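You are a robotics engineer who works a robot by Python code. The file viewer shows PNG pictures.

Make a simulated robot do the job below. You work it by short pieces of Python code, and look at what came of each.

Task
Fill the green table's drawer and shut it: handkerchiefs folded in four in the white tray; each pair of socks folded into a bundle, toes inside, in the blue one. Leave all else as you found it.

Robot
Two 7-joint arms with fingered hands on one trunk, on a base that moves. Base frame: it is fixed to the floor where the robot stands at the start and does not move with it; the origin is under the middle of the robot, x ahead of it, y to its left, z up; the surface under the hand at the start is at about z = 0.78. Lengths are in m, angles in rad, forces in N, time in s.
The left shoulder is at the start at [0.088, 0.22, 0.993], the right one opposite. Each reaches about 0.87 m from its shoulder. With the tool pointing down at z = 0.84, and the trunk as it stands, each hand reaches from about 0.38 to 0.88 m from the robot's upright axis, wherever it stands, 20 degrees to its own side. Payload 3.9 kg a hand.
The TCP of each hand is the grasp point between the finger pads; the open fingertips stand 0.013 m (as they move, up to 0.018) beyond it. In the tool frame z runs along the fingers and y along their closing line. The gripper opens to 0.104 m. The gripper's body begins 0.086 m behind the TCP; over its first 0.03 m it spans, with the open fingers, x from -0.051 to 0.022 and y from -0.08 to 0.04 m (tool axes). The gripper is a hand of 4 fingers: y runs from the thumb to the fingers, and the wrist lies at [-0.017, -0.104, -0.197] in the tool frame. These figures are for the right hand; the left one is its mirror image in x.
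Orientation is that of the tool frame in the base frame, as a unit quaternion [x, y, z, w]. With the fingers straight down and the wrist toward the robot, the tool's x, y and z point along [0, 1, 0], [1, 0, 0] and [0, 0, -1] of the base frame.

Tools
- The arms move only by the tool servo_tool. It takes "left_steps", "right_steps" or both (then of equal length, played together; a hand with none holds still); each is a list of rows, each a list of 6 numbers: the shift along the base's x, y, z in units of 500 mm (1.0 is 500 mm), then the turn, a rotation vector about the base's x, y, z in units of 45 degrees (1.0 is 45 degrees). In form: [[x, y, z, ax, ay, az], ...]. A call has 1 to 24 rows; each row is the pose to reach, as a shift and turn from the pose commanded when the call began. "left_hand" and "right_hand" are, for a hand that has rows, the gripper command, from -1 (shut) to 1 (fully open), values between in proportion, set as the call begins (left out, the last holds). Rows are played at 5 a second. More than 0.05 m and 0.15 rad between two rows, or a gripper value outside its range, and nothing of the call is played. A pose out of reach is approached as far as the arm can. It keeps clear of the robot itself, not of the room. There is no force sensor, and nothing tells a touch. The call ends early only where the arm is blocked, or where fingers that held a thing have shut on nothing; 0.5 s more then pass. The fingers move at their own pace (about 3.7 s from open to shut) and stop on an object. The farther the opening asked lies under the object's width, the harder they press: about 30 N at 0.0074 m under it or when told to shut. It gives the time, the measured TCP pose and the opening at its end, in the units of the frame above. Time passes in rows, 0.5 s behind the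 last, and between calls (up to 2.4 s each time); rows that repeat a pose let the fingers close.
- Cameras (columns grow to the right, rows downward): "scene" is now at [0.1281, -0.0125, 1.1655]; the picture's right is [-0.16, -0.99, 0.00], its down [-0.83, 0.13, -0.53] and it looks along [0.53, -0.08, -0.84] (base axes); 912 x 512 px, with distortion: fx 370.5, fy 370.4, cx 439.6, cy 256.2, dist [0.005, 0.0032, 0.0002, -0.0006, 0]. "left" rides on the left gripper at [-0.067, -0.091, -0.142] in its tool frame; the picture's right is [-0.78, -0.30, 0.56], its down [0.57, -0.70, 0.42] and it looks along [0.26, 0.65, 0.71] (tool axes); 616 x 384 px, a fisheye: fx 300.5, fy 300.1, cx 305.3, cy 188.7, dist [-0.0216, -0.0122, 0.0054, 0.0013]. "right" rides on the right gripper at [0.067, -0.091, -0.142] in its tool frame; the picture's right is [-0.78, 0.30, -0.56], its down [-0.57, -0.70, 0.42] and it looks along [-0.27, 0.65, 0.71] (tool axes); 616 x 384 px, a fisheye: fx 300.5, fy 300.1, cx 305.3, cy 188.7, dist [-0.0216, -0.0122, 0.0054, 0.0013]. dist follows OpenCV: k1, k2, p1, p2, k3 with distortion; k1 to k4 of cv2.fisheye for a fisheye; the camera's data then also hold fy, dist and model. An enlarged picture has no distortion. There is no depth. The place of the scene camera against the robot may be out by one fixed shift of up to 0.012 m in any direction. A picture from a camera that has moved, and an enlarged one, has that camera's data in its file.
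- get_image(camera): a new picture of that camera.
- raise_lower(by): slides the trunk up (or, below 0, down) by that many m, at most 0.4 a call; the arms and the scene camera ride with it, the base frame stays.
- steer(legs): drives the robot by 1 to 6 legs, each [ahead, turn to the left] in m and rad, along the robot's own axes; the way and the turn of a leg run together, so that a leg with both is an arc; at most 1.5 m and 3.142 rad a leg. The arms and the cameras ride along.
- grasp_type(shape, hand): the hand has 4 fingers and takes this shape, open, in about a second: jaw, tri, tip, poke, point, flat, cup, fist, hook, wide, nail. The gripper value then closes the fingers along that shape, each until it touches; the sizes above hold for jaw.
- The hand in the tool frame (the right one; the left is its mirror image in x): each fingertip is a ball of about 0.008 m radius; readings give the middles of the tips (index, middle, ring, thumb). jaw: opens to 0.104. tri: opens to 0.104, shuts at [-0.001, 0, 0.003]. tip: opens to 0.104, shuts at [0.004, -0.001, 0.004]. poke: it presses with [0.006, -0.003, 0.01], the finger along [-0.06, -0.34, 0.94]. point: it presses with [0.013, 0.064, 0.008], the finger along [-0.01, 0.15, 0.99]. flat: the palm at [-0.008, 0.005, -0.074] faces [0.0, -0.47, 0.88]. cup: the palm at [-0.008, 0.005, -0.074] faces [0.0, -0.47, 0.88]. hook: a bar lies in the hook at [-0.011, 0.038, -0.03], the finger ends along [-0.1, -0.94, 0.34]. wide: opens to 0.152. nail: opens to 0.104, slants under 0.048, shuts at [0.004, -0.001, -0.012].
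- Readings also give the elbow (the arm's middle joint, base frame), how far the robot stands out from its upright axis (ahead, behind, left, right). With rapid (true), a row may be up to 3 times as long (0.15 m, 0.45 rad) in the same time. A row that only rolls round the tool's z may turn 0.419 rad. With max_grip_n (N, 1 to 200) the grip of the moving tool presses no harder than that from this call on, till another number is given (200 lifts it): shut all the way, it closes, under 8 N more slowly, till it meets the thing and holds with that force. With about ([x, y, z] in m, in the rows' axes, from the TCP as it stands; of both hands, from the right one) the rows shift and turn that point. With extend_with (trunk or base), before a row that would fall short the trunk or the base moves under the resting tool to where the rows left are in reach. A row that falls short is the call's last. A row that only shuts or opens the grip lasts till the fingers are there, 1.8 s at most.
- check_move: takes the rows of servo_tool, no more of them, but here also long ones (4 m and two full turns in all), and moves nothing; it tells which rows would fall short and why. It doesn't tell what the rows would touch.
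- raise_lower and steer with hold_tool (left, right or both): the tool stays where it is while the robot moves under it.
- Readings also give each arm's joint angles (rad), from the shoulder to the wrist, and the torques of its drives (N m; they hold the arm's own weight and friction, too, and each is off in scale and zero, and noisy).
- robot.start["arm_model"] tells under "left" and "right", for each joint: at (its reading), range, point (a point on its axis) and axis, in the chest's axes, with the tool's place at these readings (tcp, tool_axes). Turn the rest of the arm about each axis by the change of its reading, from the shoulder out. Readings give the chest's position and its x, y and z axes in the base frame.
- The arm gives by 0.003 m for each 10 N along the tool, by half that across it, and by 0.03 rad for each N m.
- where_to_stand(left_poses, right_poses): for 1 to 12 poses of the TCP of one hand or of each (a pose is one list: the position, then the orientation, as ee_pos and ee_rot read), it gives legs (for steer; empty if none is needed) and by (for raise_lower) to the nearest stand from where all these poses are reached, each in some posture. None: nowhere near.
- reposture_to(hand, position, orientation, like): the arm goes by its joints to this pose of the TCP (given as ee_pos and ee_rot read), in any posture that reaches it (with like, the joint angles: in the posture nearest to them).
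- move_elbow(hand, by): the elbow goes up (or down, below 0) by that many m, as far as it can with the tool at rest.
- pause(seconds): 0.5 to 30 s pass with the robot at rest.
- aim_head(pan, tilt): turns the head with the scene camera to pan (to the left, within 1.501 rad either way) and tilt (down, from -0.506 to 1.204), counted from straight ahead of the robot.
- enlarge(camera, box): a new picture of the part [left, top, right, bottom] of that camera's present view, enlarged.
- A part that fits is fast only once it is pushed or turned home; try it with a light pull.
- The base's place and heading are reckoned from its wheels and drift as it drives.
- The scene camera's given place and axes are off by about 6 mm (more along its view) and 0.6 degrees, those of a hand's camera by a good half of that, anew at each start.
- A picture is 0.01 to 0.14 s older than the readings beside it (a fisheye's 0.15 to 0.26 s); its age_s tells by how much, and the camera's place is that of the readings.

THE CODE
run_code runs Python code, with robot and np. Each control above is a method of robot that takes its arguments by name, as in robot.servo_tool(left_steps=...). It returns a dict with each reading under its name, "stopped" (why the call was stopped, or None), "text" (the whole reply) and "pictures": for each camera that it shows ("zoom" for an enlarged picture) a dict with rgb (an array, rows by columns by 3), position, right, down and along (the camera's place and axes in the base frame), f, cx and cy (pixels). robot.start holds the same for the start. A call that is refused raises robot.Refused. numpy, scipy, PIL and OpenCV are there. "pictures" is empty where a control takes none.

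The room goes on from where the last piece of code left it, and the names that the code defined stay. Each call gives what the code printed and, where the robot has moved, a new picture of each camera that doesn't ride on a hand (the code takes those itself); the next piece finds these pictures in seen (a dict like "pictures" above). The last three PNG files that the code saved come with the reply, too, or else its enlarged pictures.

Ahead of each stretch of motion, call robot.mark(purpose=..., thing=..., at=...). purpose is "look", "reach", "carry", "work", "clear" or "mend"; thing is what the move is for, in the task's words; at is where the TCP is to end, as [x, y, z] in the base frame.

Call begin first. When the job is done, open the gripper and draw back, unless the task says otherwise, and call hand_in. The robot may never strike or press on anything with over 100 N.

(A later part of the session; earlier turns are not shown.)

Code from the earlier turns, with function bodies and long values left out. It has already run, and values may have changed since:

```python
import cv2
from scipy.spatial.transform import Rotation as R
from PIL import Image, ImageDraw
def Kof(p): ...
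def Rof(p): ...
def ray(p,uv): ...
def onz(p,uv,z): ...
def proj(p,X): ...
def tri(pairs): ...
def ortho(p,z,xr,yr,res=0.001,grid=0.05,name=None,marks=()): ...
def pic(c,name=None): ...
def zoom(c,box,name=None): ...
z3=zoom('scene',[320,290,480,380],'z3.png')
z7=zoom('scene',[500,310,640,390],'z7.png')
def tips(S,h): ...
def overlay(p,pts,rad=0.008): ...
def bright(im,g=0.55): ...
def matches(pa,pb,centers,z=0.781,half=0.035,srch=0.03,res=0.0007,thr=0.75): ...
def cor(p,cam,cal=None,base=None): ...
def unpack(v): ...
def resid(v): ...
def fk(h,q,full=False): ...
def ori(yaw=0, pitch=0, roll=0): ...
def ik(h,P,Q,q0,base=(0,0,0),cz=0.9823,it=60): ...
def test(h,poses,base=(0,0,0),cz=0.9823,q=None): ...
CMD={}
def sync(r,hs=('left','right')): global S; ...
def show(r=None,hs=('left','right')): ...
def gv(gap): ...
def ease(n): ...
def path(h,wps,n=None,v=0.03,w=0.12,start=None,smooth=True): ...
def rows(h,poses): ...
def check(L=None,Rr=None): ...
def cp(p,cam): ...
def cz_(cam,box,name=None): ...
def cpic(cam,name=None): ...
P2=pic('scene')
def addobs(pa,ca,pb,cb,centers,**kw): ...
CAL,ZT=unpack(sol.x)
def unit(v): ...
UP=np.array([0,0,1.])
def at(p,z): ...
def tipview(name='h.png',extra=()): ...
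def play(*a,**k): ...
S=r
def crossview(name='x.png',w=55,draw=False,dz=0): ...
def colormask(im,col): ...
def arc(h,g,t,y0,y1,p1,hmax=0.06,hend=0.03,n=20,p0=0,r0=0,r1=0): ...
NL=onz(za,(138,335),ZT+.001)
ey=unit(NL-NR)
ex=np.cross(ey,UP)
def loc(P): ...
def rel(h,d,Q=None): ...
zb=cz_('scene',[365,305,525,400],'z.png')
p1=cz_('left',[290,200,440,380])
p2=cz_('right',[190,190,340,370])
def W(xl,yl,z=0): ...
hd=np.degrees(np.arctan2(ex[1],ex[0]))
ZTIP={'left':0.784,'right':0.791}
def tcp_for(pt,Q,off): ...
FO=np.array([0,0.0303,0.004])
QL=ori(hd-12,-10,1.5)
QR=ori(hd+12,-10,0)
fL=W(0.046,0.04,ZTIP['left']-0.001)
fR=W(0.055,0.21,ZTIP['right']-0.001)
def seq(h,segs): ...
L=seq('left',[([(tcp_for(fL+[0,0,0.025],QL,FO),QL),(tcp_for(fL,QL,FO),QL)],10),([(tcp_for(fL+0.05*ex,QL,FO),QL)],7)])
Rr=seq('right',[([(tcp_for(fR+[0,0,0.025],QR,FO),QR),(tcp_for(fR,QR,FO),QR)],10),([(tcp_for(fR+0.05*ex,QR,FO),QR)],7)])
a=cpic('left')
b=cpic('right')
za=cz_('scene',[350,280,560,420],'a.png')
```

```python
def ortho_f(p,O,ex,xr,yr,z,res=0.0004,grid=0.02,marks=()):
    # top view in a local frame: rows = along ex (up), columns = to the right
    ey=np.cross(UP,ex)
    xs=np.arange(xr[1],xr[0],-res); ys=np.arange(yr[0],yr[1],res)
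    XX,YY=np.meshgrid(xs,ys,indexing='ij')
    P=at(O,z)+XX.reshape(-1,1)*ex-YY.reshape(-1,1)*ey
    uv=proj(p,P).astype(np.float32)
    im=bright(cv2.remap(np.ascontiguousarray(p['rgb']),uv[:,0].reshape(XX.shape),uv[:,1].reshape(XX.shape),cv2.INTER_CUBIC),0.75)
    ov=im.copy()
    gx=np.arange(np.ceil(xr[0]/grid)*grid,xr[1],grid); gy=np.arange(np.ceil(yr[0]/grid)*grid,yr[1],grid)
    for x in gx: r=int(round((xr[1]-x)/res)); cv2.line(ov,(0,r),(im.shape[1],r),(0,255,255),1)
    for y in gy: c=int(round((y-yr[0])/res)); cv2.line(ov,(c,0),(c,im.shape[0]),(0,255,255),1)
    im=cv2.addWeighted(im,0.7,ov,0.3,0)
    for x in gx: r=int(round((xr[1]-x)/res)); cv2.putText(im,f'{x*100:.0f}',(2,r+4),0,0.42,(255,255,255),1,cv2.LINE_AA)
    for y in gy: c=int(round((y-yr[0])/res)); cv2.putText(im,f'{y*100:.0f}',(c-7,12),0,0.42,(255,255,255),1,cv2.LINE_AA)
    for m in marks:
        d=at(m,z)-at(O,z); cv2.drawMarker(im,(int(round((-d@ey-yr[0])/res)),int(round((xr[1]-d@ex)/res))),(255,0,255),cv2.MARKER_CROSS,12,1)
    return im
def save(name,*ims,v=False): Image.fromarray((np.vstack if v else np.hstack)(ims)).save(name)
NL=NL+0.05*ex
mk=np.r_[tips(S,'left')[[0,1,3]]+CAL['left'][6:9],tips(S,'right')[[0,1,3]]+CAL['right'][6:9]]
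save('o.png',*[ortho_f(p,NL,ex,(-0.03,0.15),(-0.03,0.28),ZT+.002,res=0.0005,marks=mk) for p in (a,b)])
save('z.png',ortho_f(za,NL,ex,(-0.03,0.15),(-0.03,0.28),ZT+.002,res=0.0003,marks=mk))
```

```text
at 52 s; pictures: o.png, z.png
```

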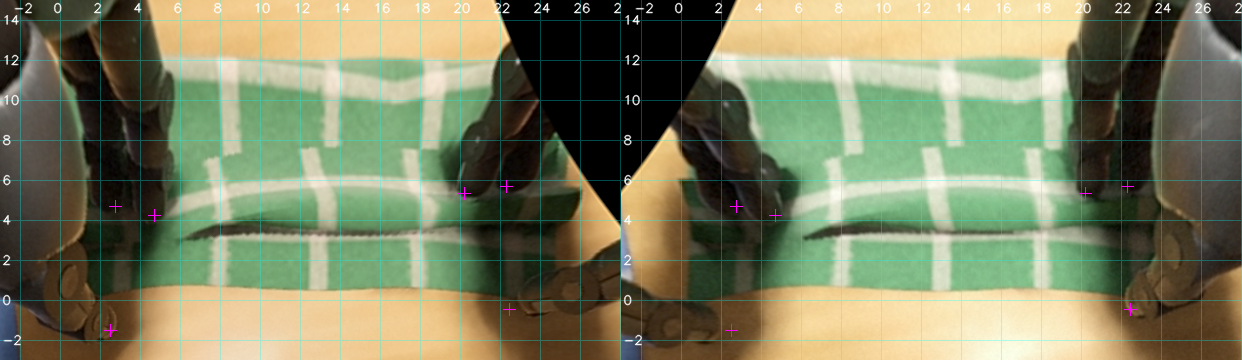

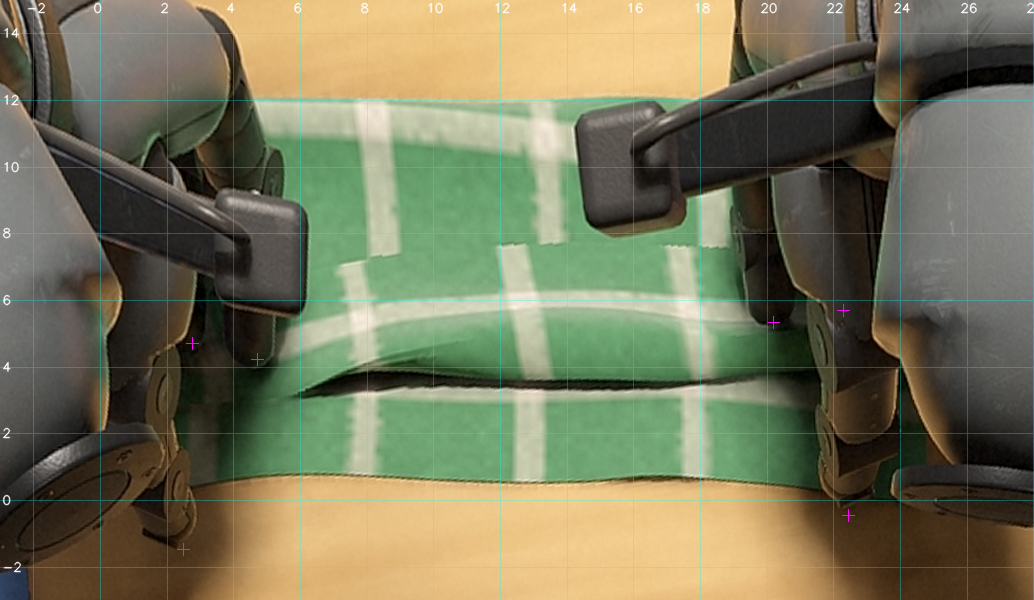

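```python
QL=ori(hd-8,0,2); QR=ori(hd+8,0.5,0)
cL=W(0.060,0.046); cR=W(0.061,0.203)
robot.mark(purpose='mend',thing='green handkerchief: tip the doubled hem forward',at=at(cL,0.7855).tolist())
play(path('left',[rel('left',[0,0,0.014])],n=2),path('right',[rel('right',[0,0,0.014])],n=2),quiet=True)
L=seq('left',[([(at(cL,0.812),QL)],5),([(at(cL,0.7855),QL)],5)])
Rr=seq('right',[([(at(cR,0.818),QR)],5),([(at(cR,0.792),QR)],5)])
play(L,Rr,gl=0.07,gr=0.07)
a=cpic('left');b=cpic('right')
mk=np.r_[tips(S,'left')[[0,1,3]]+CAL['left'][6:9],tips(S,'right')[[0,1,3]]+CAL['right'][6:9]]
save('o.png',*[ortho_f(p,NL,ex,(-0.03,0.15),(-0.03,0.28),ZT+.002,res=0.0005,marks=mk) for p in (a,b)])
px=crossview(w=70)
```

```text
t 54.9 stopped: None base [0.0004, 0.003, 0.001] cz 1.1328
left [0.5961, -0.0015, 0.7882] err [0.4 0.3 2.7] ang 0.007 gap 0.07 q [ 0.88  0.65 -1.19  1.74  0.51 -1.08  0.96] 
   tips [[-0.0109, 0.0421, 0.0041], [0.0111, 0.0432, 0.0043], [0.0296, -0.0069, -0.054], [-0.0005, -0.0445, 0.0028]] tipz [0.7839 0.7845 0.8432 0.7852]
right [0.5564, -0.1538, 0.7945] err [ 0.1 -0.   2.5] ang 0.009 gap 0.068 q [ 0.64  1.   -1.07  2.06  0.37 -1.26  1.4 ] 
   tips [[0.0106, 0.0427, 0.0035], [-0.0108, 0.043, 0.0038], [-0.0298, -0.0067, -0.0539], [0.0005, -0.0447, 0.0031]] tipz [0.7917 0.7913 0.8481 0.7907]
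at 55 s; pictures: scene, o.png, x.png
```

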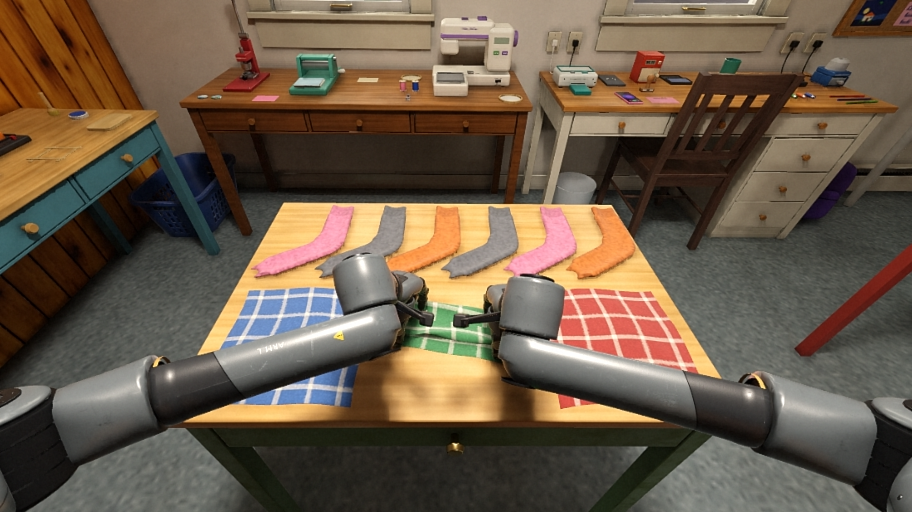

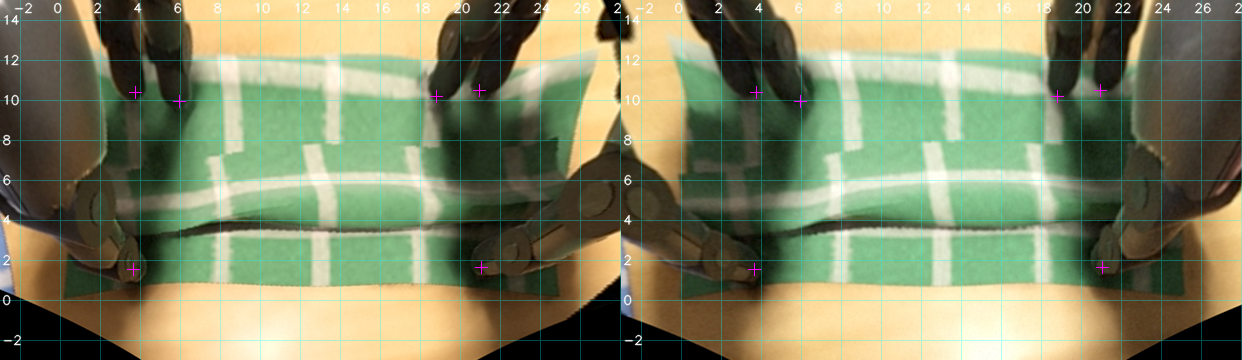

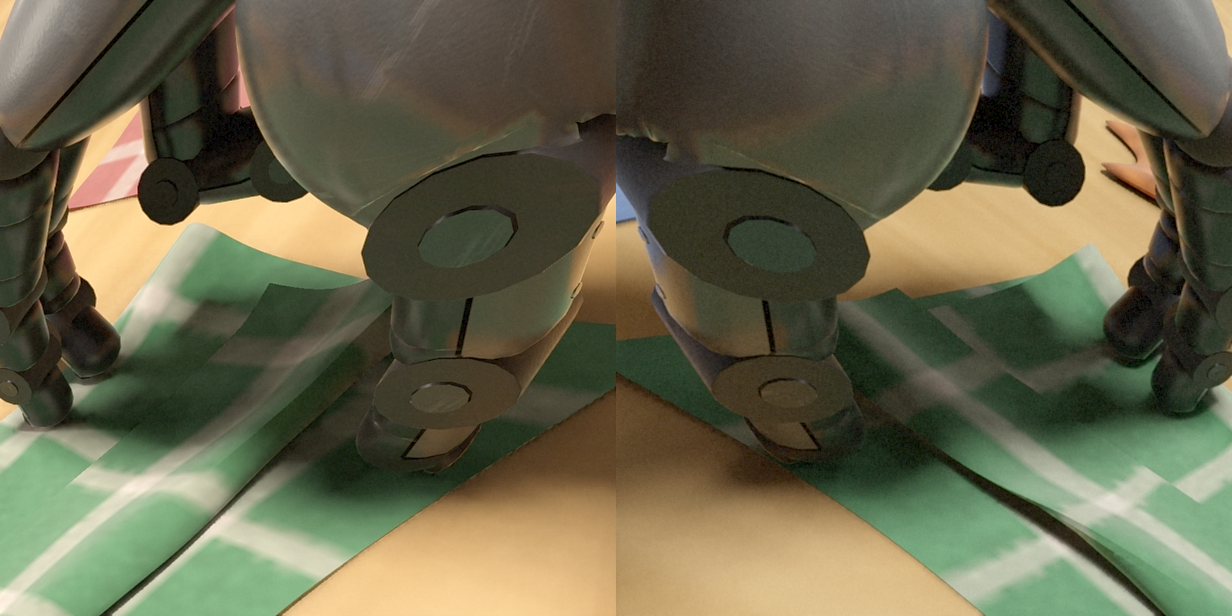

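```python
play([(at(cL,0.7855),QL)]*10,[(at(cR,0.7915),QR)]*10,gl=0.014,gr=0.014)
a=cpic('left');b=cpic('right'); save('h.png',a['rgb'],b['rgb'])
px=crossview(w=70)
```

```text
t 58.4 stopped: None base [0.0004, 0.003, 0.001] cz 1.1327
left [0.5955, -0.0031, 0.7887] err [-0.2 -1.3  3.2] ang 0.008 gap 0.007 q [ 0.88  0.65 -1.19  1.74  0.51 -1.08  0.96] 
   tips [[-0.0067, 0.0078, 0.0028], [0.0115, 0.0074, 0.004], [0.0292, -0.0074, -0.0558], [-0.0003, -0.0134, 0.0021]] tipz [0.7857 0.7851 0.8454 0.7865]
right [0.5569, -0.1534, 0.7957] err [0.6 0.4 4.2] ang 0.010 gap 0.0068 q [ 0.65  1.   -1.08  2.06  0.36 -1.27  1.4 ] 
   tips [[0.0079, 0.0085, 0.004], [-0.0118, 0.0094, 0.0041], [-0.0306, -0.0062, -0.0539], [-0.0002, -0.0165, 0.0032]] tipz [0.7919 0.7918 0.8495 0.7922]
at 58 s; pictures: scene, h.png, x.png
```

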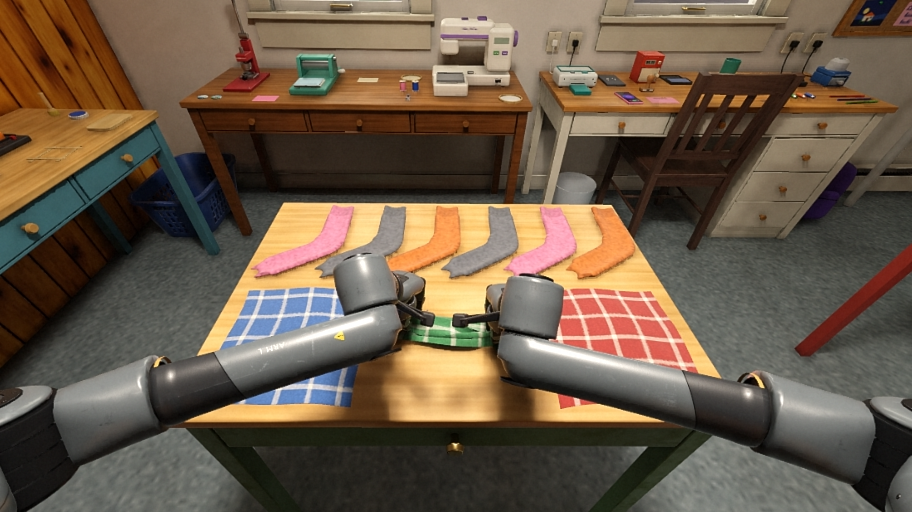

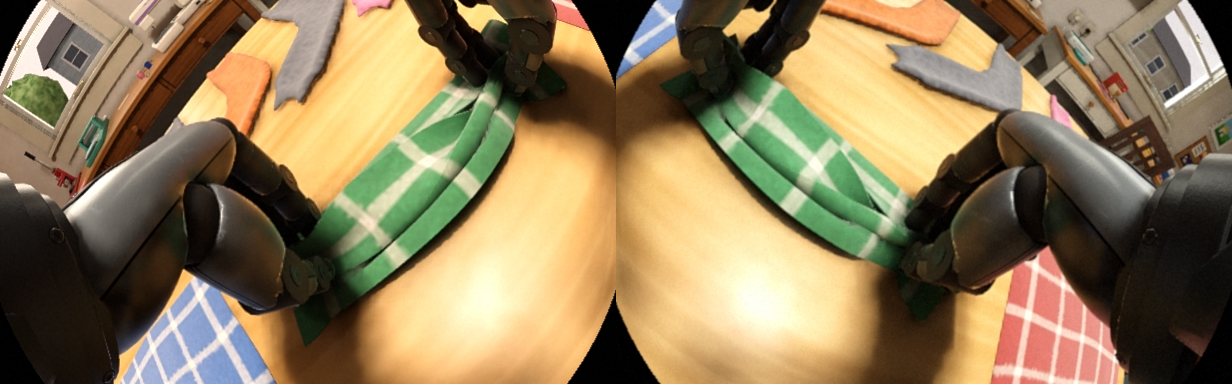

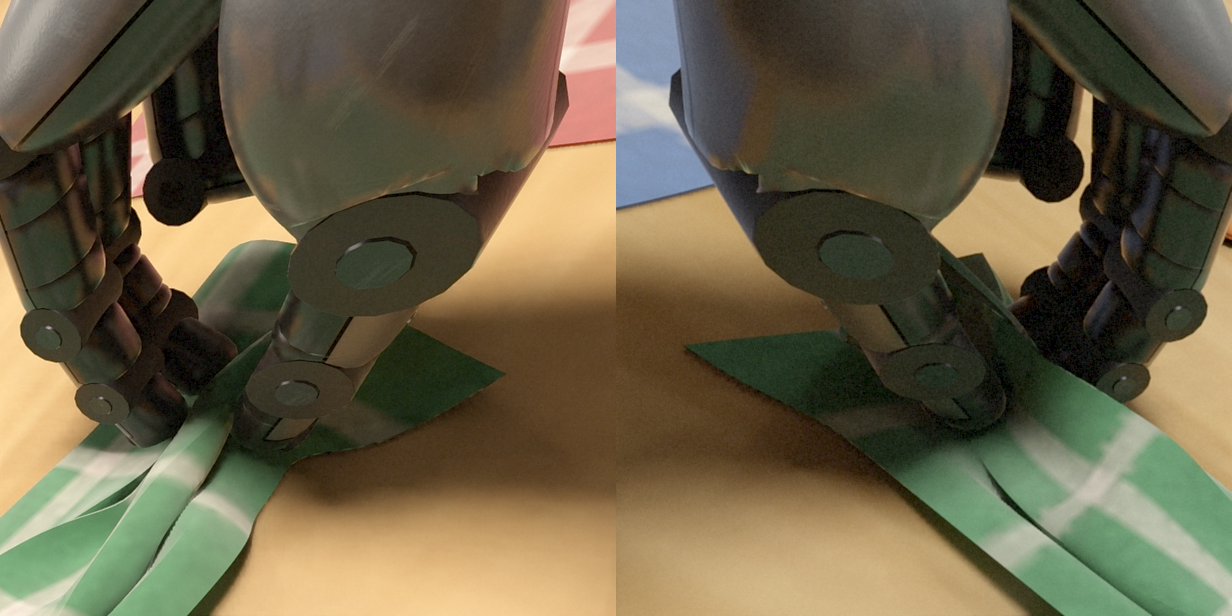

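```python
zb=cz_('scene',[400,300,500,365],'z.png')
play([(at(cL,0.7855),QL)]*10,[(at(cR,0.7915),QR)]*10,gl=0.072,gr=0.072)
a=cpic('left');b=cpic('right'); save('h.png',a['rgb'],b['rgb'])
mk=np.r_[tips(S,'left')[[0,1,3]]+CAL['left'][6:9],tips(S,'right')[[0,1,3]]+CAL['right'][6:9]]
save('o.png',*[ortho_f(p,NL,ex,(-0.03,0.15),(-0.03,0.28),ZT+.002,res=0.0005,marks=mk) for p in (a,b)])
```

```text
t 61.5 stopped: None base [0.0004, 0.003, 0.001] cz 1.1327
left [0.5952, -0.0022, 0.7883] err [-0.5 -0.4  2.8] ang 0.005 gap 0.0628 q [ 0.88  0.65 -1.19  1.74  0.52 -1.08  0.96] 
   tips [[-0.0098, 0.0393, 0.0037], [0.0116, 0.0367, 0.0034], [0.0296, -0.0066, -0.0605], [0.0001, -0.0401, 0.0031]] tipz [0.7842 0.7853 0.8498 0.7853]
right [0.5564, -0.1535, 0.795] err [0.1 0.3 3.5] ang 0.008 gap 0.0454 q [ 0.65  1.   -1.08  2.06  0.37 -1.27  1.4 ] 
   tips [[0.0098, 0.0302, 0.0036], [-0.0116, 0.0319, 0.0039], [-0.0296, -0.0063, -0.0559], [-0.0002, -0.0289, 0.0029]] tipz [0.7919 0.7916 0.8508 0.7916]
at 61 s; pictures: scene, z.png, h.png, o.png
```

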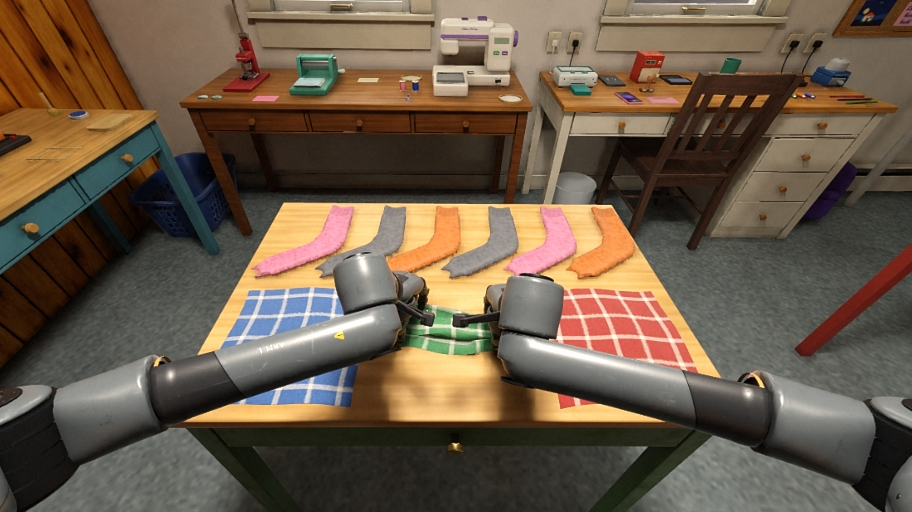

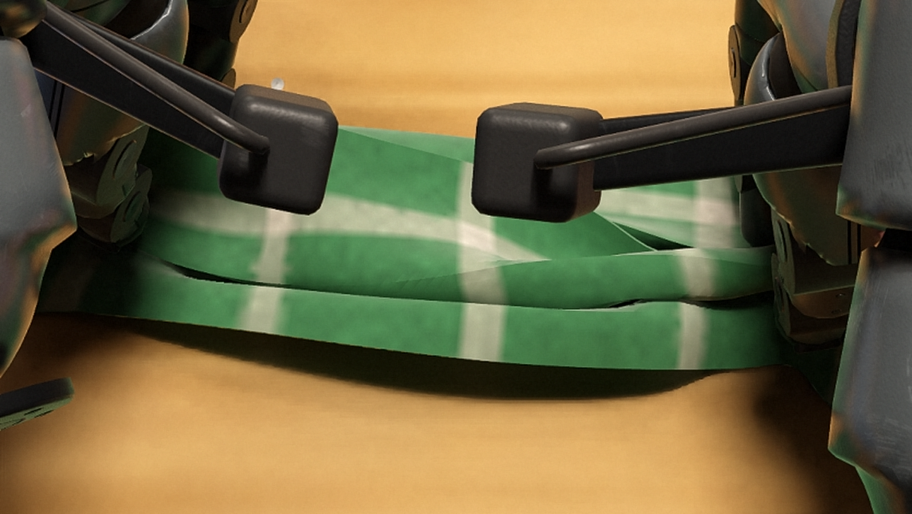

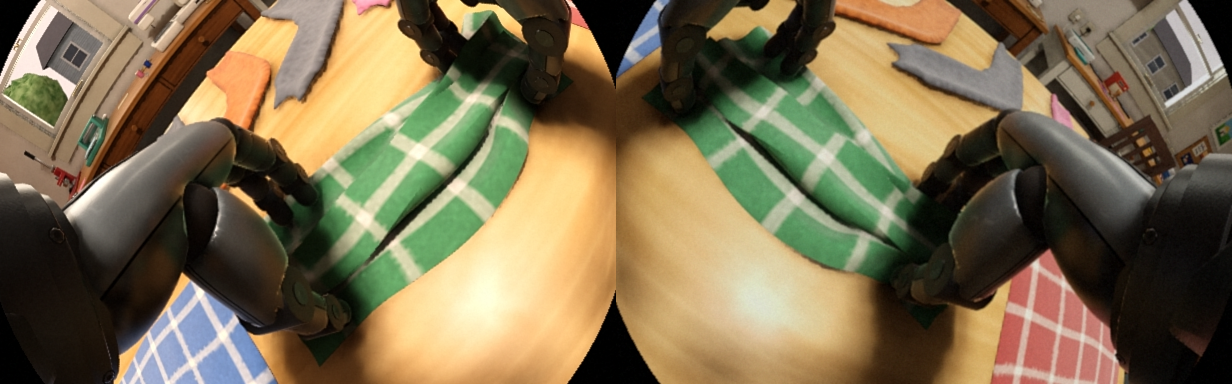

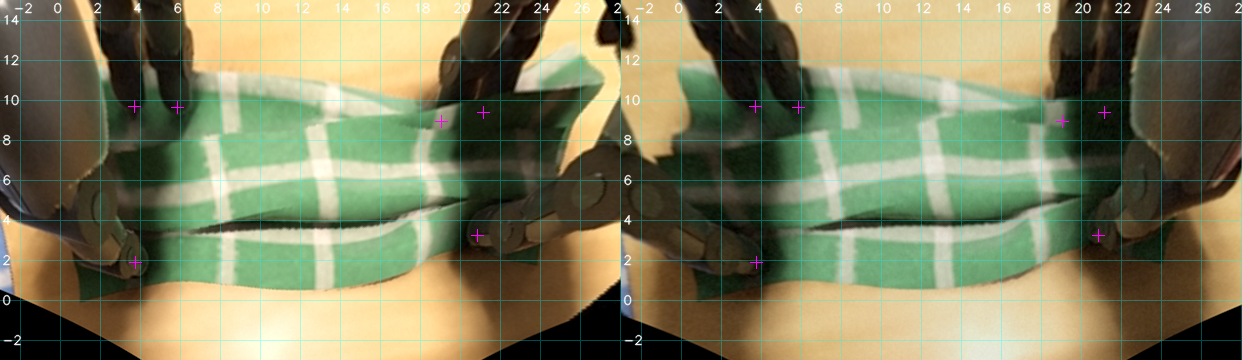

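```python
a=cpic('left');b=cpic('right')
save('o.png',*[ortho_f(p,NL,ex,(-0.03,0.15),(-0.03,0.28),ZT+.002,res=0.0005) for p in (a,b)])
px=crossview(w=70)
```

```text
at 61 s; pictures: o.png, x.png
```

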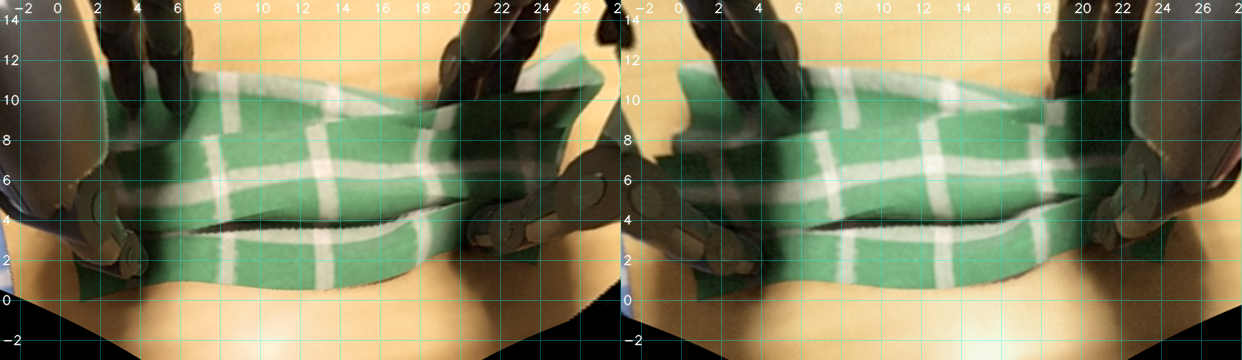

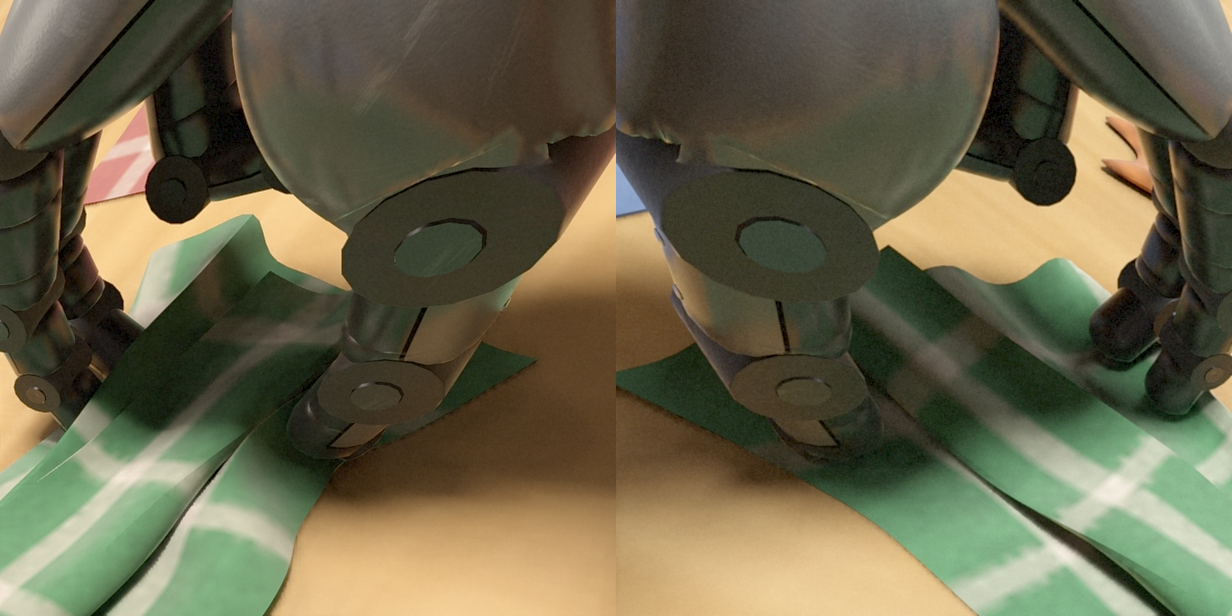

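```python
robot.mark(purpose='mend',thing='green handkerchief: spread it flat',at=at(cL,0.7872).tolist())
play([(at(cL,0.7872),QL)]*6,[(at(cR,0.7938),QR)]*6,gl=0.076,gr=0.076)
a=cpic('left');b=cpic('right')
mk=np.r_[tips(S,'left')[[0,1,3]]+CAL['left'][6:9],tips(S,'right')[[0,1,3]]+CAL['right'][6:9]]
save('o.png',*[ortho_f(p,NL,ex,(-0.03,0.15),(-0.03,0.28),ZT+.002,res=0.0005,marks=mk) for p in (a,b)])
px=crossview(w=70)
C2=cor(P2,'scene'); e1=onz(cor(z3,'scene'),(50,421),ZT); e2=onz(cor(z7,'scene'),(850,349),ZT); print(e1,e2)
```

```text
t 63.2 stopped: None base [0.0004, 0.003, 0.001] cz 1.1327
left [0.5957, -0.0016, 0.7884] err [0.  0.2 1.2] ang 0.005 gap 0.0558 q [ 0.88  0.65 -1.19  1.74  0.52 -1.09  0.96] 
   tips [[-0.0098, 0.0393, 0.0037], [0.0105, 0.0359, 0.0032], [0.0296, -0.0066, -0.0605], [0.0, -0.0341, 0.0028]] tipz [0.7843 0.7855 0.8499 0.7856]
right [0.5561, -0.1546, 0.795] err [-0.2 -0.8  1.2] ang 0.005 gap 0.0628 q [ 0.64  1.   -1.07  2.06  0.38 -1.27  1.39] 
   tips [[0.0096, 0.0403, 0.0037], [-0.0111, 0.0399, 0.0049], [-0.0301, -0.007, -0.0586], [-0.0001, -0.0371, 0.0027]] tipz [0.7917 0.7906 0.8536 0.7919]
[0.4228 0.0981 0.7776] [ 0.3926 -0.2827  0.7776]
at 64 s; pictures: scene, o.png, x.png
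```

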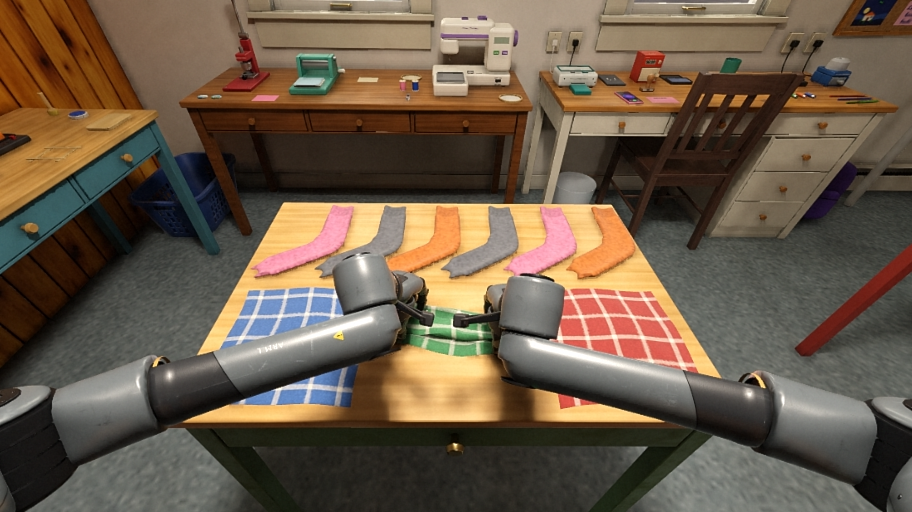

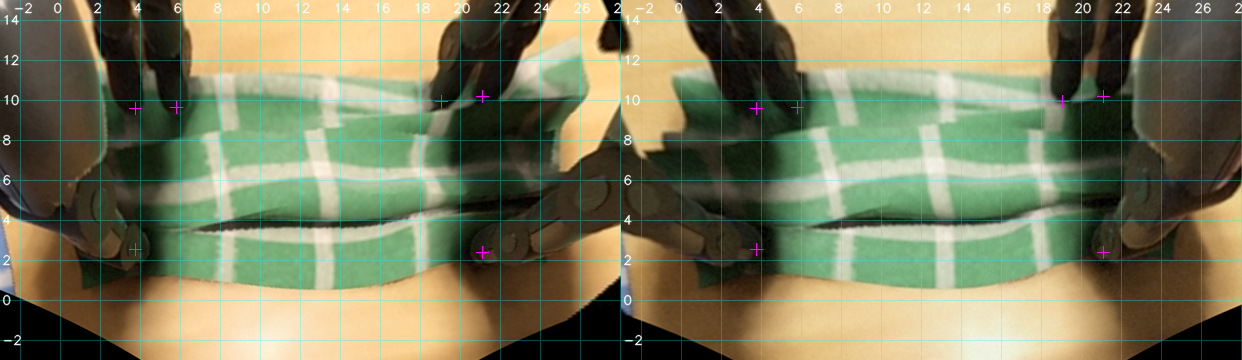

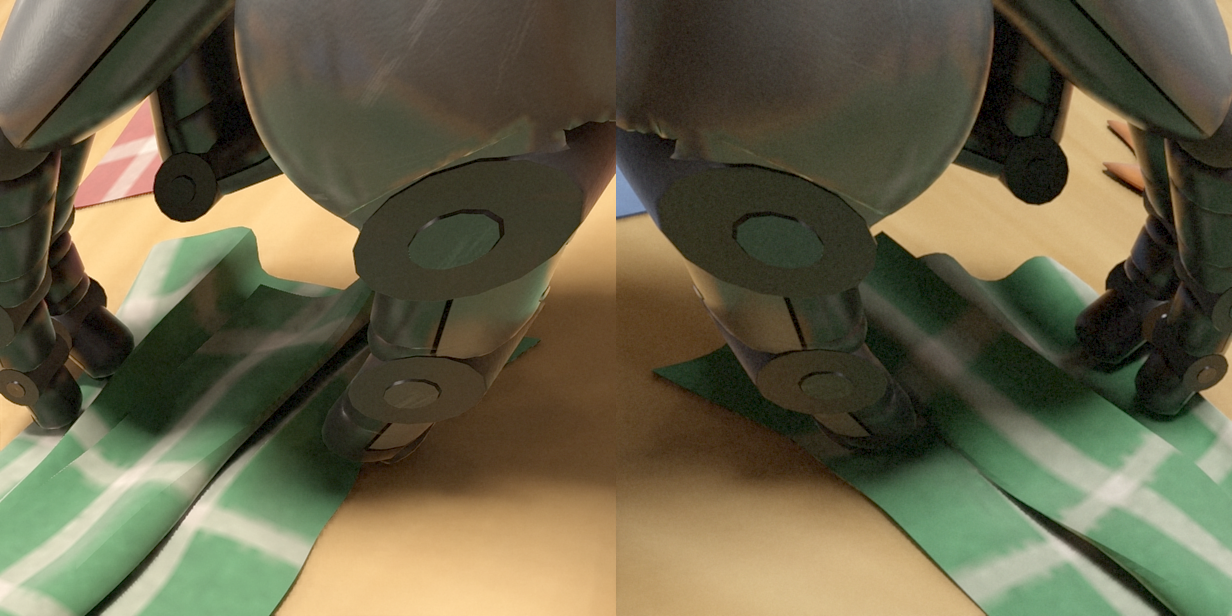

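```python
TEY=unit(e1-e2); TEX=np.cross(TEY,UP); THD=np.degrees(np.arctan2(TEX[1],TEX[0])); TO=at(e1+TEY*((-0.068-e1[1])/TEY[1]),0); print(TO,THD)
def T(x,y,z=0): return at(TO+x*TEX+y*TEY,z)
def Tl(P): d=at(P,0)-TO; return np.array([d@TEX,d@TEY])
def fmid(h): return np.array(S[h+'_fingertips'])[:2].mean(0)
off={h:fmid(h) for h in ('left','right')}
f0={h:CMD[h][0]+CMD[h][1].apply(off[h]) for h in off}
print({h:(Tl(f0[h]),f0[h][2]) for h in f0})
c0=at((f0['left']+f0['right'])/2,0); c1=T(0.014,0.0); dyaw=THD-hd
def slide(n,c0,c1,dyaw,dp0,dp1,dz,Q0,f0):
    out={h:[] for h in off}
    for u in ease(n):
        Rz=R.from_euler('z',dyaw*u,degrees=True); dp=dp0+(dp1-dp0)*np.clip((u-0.45)/0.4,0,1)
        for h in off:
            f=c0+(c1-c0)*u+Rz.apply(f0[h]-c0)+[0,0,dz]
            Q=Rz*Q0[h]*R.from_euler('x',-dp,degrees=True).inv() 
            out[h].append((f-Q.apply(off[h]),Q))
    return out
Q0={h:CMD[h][1] for h in off}
o=slide(16,c0,c1,dyaw,0,-8,-0.0012,Q0,f0)
for h in o:
    P,Q=o[h][-1]; print(h,P,Q.apply([0,0,1]),(P+Q.apply(np.array(S[h+'_fingertips'])))[[0,1,3]])
check(o['left'],o['right'])
```

```text
[ 0.4096 -0.068   0.    ] -4.523267984682294
{'left': (array([0.2161, 0.0693]), np.float64(0.78376431647063)), 'right': (array([ 0.193 , -0.0764]), np.float64(0.7898500978043088))}
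left [0.3907 0.0124 0.7807] [ 0.1434  0.0036 -0.9897] [[ 0.4271 -0.0058  0.7822]
 [ 0.4281  0.0148  0.7829]
 [ 0.3582  0.0199  0.7732]]
right [ 0.3793 -0.1444  0.787 ] [ 0.1475  0.009  -0.989 ] [[ 0.419  -0.1324  0.7893]
 [ 0.42   -0.153   0.788 ]
 [ 0.343  -0.1467  0.7788]]
every row is in reach
left fingertips at the last pose, as now bent (base frame): [[0.424, -0.005, 0.782], [0.425, 0.016, 0.783], [0.383, 0.043, 0.839], [0.358, 0.02, 0.773]]
right fingertips at the last pose, as now bent (base frame): [[0.418, -0.132, 0.789], [0.417, -0.153, 0.789], [0.366, -0.176, 0.845], [0.343, -0.147, 0.779]]
at 64 s; pictures: scene
```

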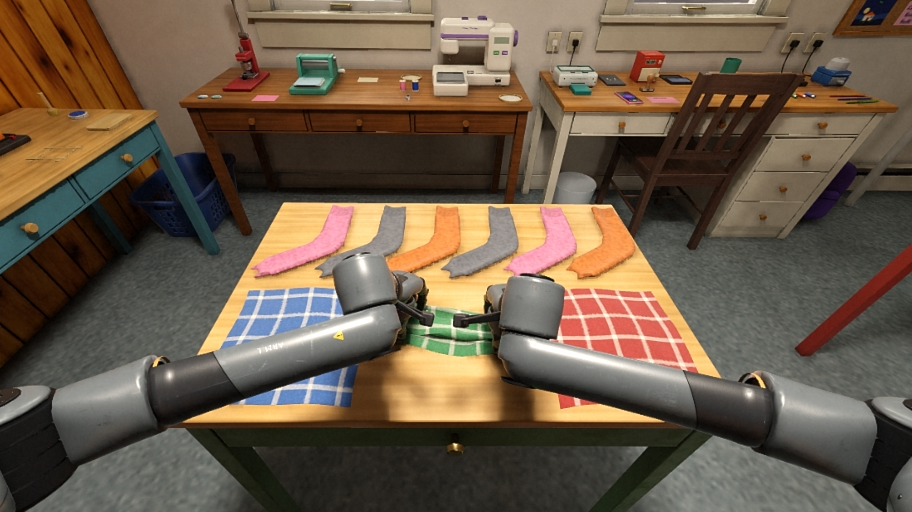

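```python
def slide(n,c0,c1,dyaw,dp0,dp1,dz,Q0,f0):
    out={h:[] for h in off}
    for u in ease(n):
        Rz=R.from_euler('z',dyaw*u,degrees=True); dp=dp0+(dp1-dp0)*np.clip((u-0.45)/0.4,0,1)
        for h in off:
            f=c0+(c1-c0)*u+Rz.apply(f0[h]-c0)+[0,0,dz]
            Q=Rz*Q0[h]*R.from_euler('x',-dp,degrees=True)
            out[h].append((f-Q.apply(off[h]),Q))
    return out
o=slide(18,c0,c1,dyaw,0,-10,-0.001,Q0,f0)
for h in o:
    P,Q=o[h][-1]; print(h,P,(P+Q.apply(np.array(S[h+'_fingertips'])))[[0,1,3]])
robot.mark(purpose='mend',thing='green handkerchief: let the hem drop open over the table edge',at=o['left'][-1][0].tolist())
play(o['left'],o['right'])
a=cpic('left');b=cpic('right'); save('h.png',a['rgb'],b['rgb'])
zb=cz_('scene',[360,380,560,500],'z.png')
```

```text
left [0.3919 0.0117 0.7927] [[ 0.427  -0.0057  0.7819]
 [ 0.4282  0.0147  0.7837]
 [ 0.3586  0.019   0.7958]]
right [ 0.3807 -0.1443  0.7997] [[ 0.4192 -0.1324  0.7894]
 [ 0.4199 -0.1531  0.7883]
 [ 0.3438 -0.1467  0.8032]]
t 67.7 stopped: None base [0.0004, 0.003, 0.001] cz 1.1333
left [0.3938, 0.0116, 0.7969] err [ 1.9 -0.1  4.2] ang 0.021 gap 0.0725 q [ 0.66  0.74 -1.27  2.33  0.35 -1.6   1.34] 
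   tips [[-0.0107, 0.044, 0.0038], [0.0112, 0.046, 0.0048], [0.0294, -0.0069, -0.0535], [0.0001, -0.0482, 0.0025]] tipz [0.7861 0.7855 0.8518 0.8018]
right [0.3808, -0.1439, 0.8034] err [0.1 0.4 3.7] ang 0.015 gap 0.0745 q [ 0.    0.84 -0.72  2.52  0.2  -1.56  0.98] 
   tips [[0.011, 0.046, 0.0033], [-0.0112, 0.0447, 0.0042], [-0.0302, -0.007, -0.0543], [0.0005, -0.0471, 0.0035]] tipz [0.7932 0.7925 0.858  0.807 ]
at 69 s; pictures: scene, h.png, z.png
```

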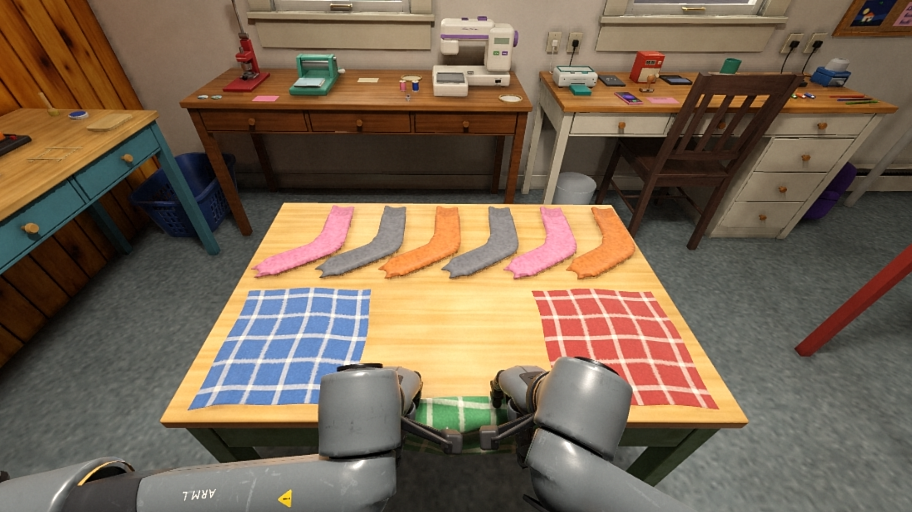

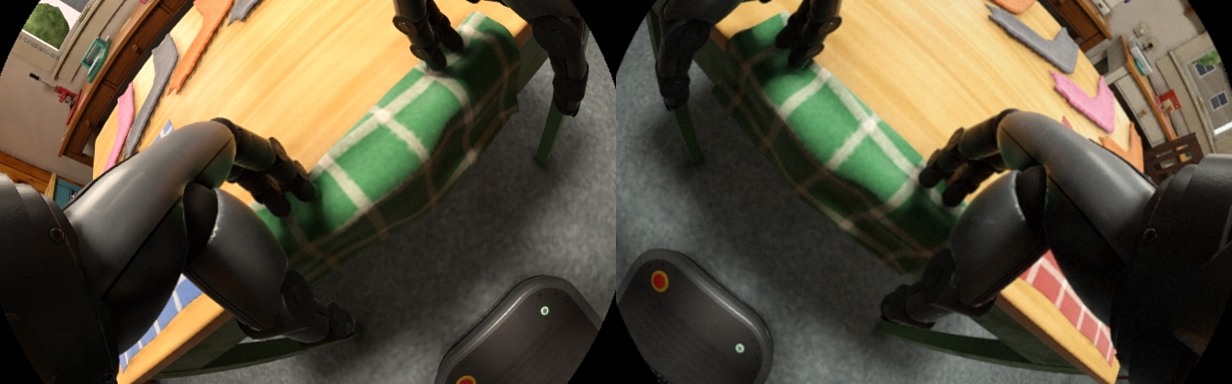

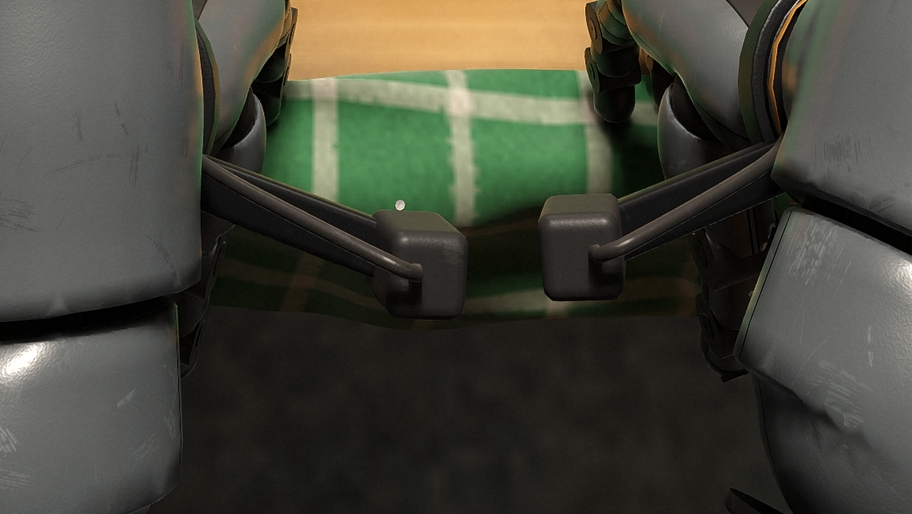

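```python
p1=cz_('left',[280,30,560,310]); p2=cz_('right',[50,20,330,300])
save('h.png',bright(p1['rgb'],.45),bright(p2['rgb'],.45))
save('z.png',bright(zb['rgb'],.45))
```

```text
at 69 s; pictures: h.png, z.png
```

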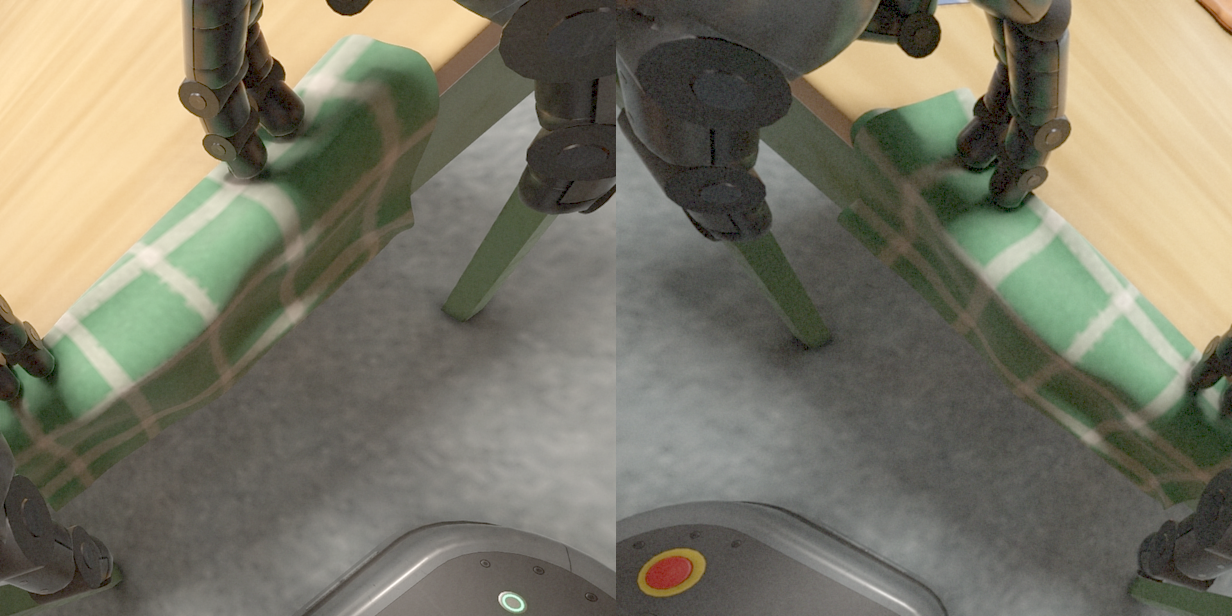

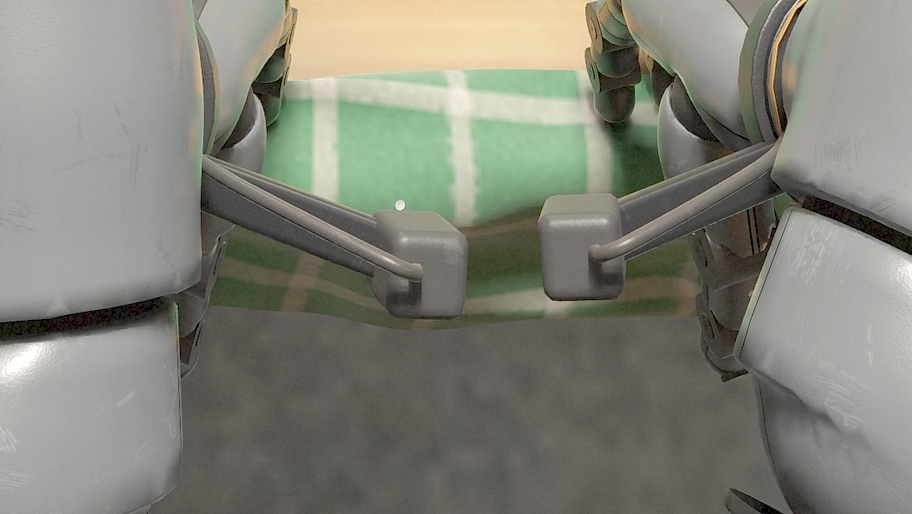

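```python
Q0={h:CMD[h][1] for h in off}; f0={h:CMD[h][0]+CMD[h][1].apply(off[h]) for h in off}
c0=at((f0['left']+f0['right'])/2,0); c1=T(0.185,0.0)
o=slide(16,c0,c1,0,0,0,0.001,Q0,f0)
robot.mark(purpose='mend',thing='green handkerchief: draw it back onto the table',at=o['left'][-1][0].tolist())
L=o['left']+path('left',[(o['left'][-1][0]+[0,0,0.03],None),(o['left'][-1][0]+[0,0.07,0.075],None)],n=6,start=o['left'][-1])
Rr=o['right']+path('right',[(o['right'][-1][0]+[0,0,0.03],None),(o['right'][-1][0]+[0,-0.07,0.075],None)],n=6,start=o['right'][-1])
play(L,Rr)
zb=cz_('scene',[360,300,560,420],'z.png')
save('o.png',ortho_f(zb,T(0,0),TEX,(0.02,0.25),(-0.16,0.16),ZT+.002,res=0.0003))
```

```text
t 74.0 stopped: None base [0.0004, 0.003, 0.001] cz 1.1317
left [0.562, 0.0685, 0.869] err [-0.4  0.3  0.3] ang 0.005 gap 0.074 q [ 0.89  0.81 -0.97  1.98  0.78 -1.45  0.99] 
   tips [[-0.0105, 0.0453, 0.0038], [0.0112, 0.046, 0.0048], [0.0294, -0.0069, -0.0535], [0.0001, -0.0482, 0.0025]] tipz [0.8571 0.8567 0.9238 0.8748]
right [0.5514, -0.2282, 0.8766] err [ 0.2 -0.4  0.9] ang 0.004 gap 0.0749 q [ 0.4   0.83 -0.39  2.08  0.7  -1.58  0.68] 
   tips [[0.011, 0.046, 0.0033], [-0.0111, 0.0463, 0.0041], [-0.0302, -0.007, -0.0543], [0.0005, -0.0471, 0.0035]] tipz [0.8659 0.865  0.9312 0.8808]
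at 74 s; pictures: scene, z.png, o.png
```

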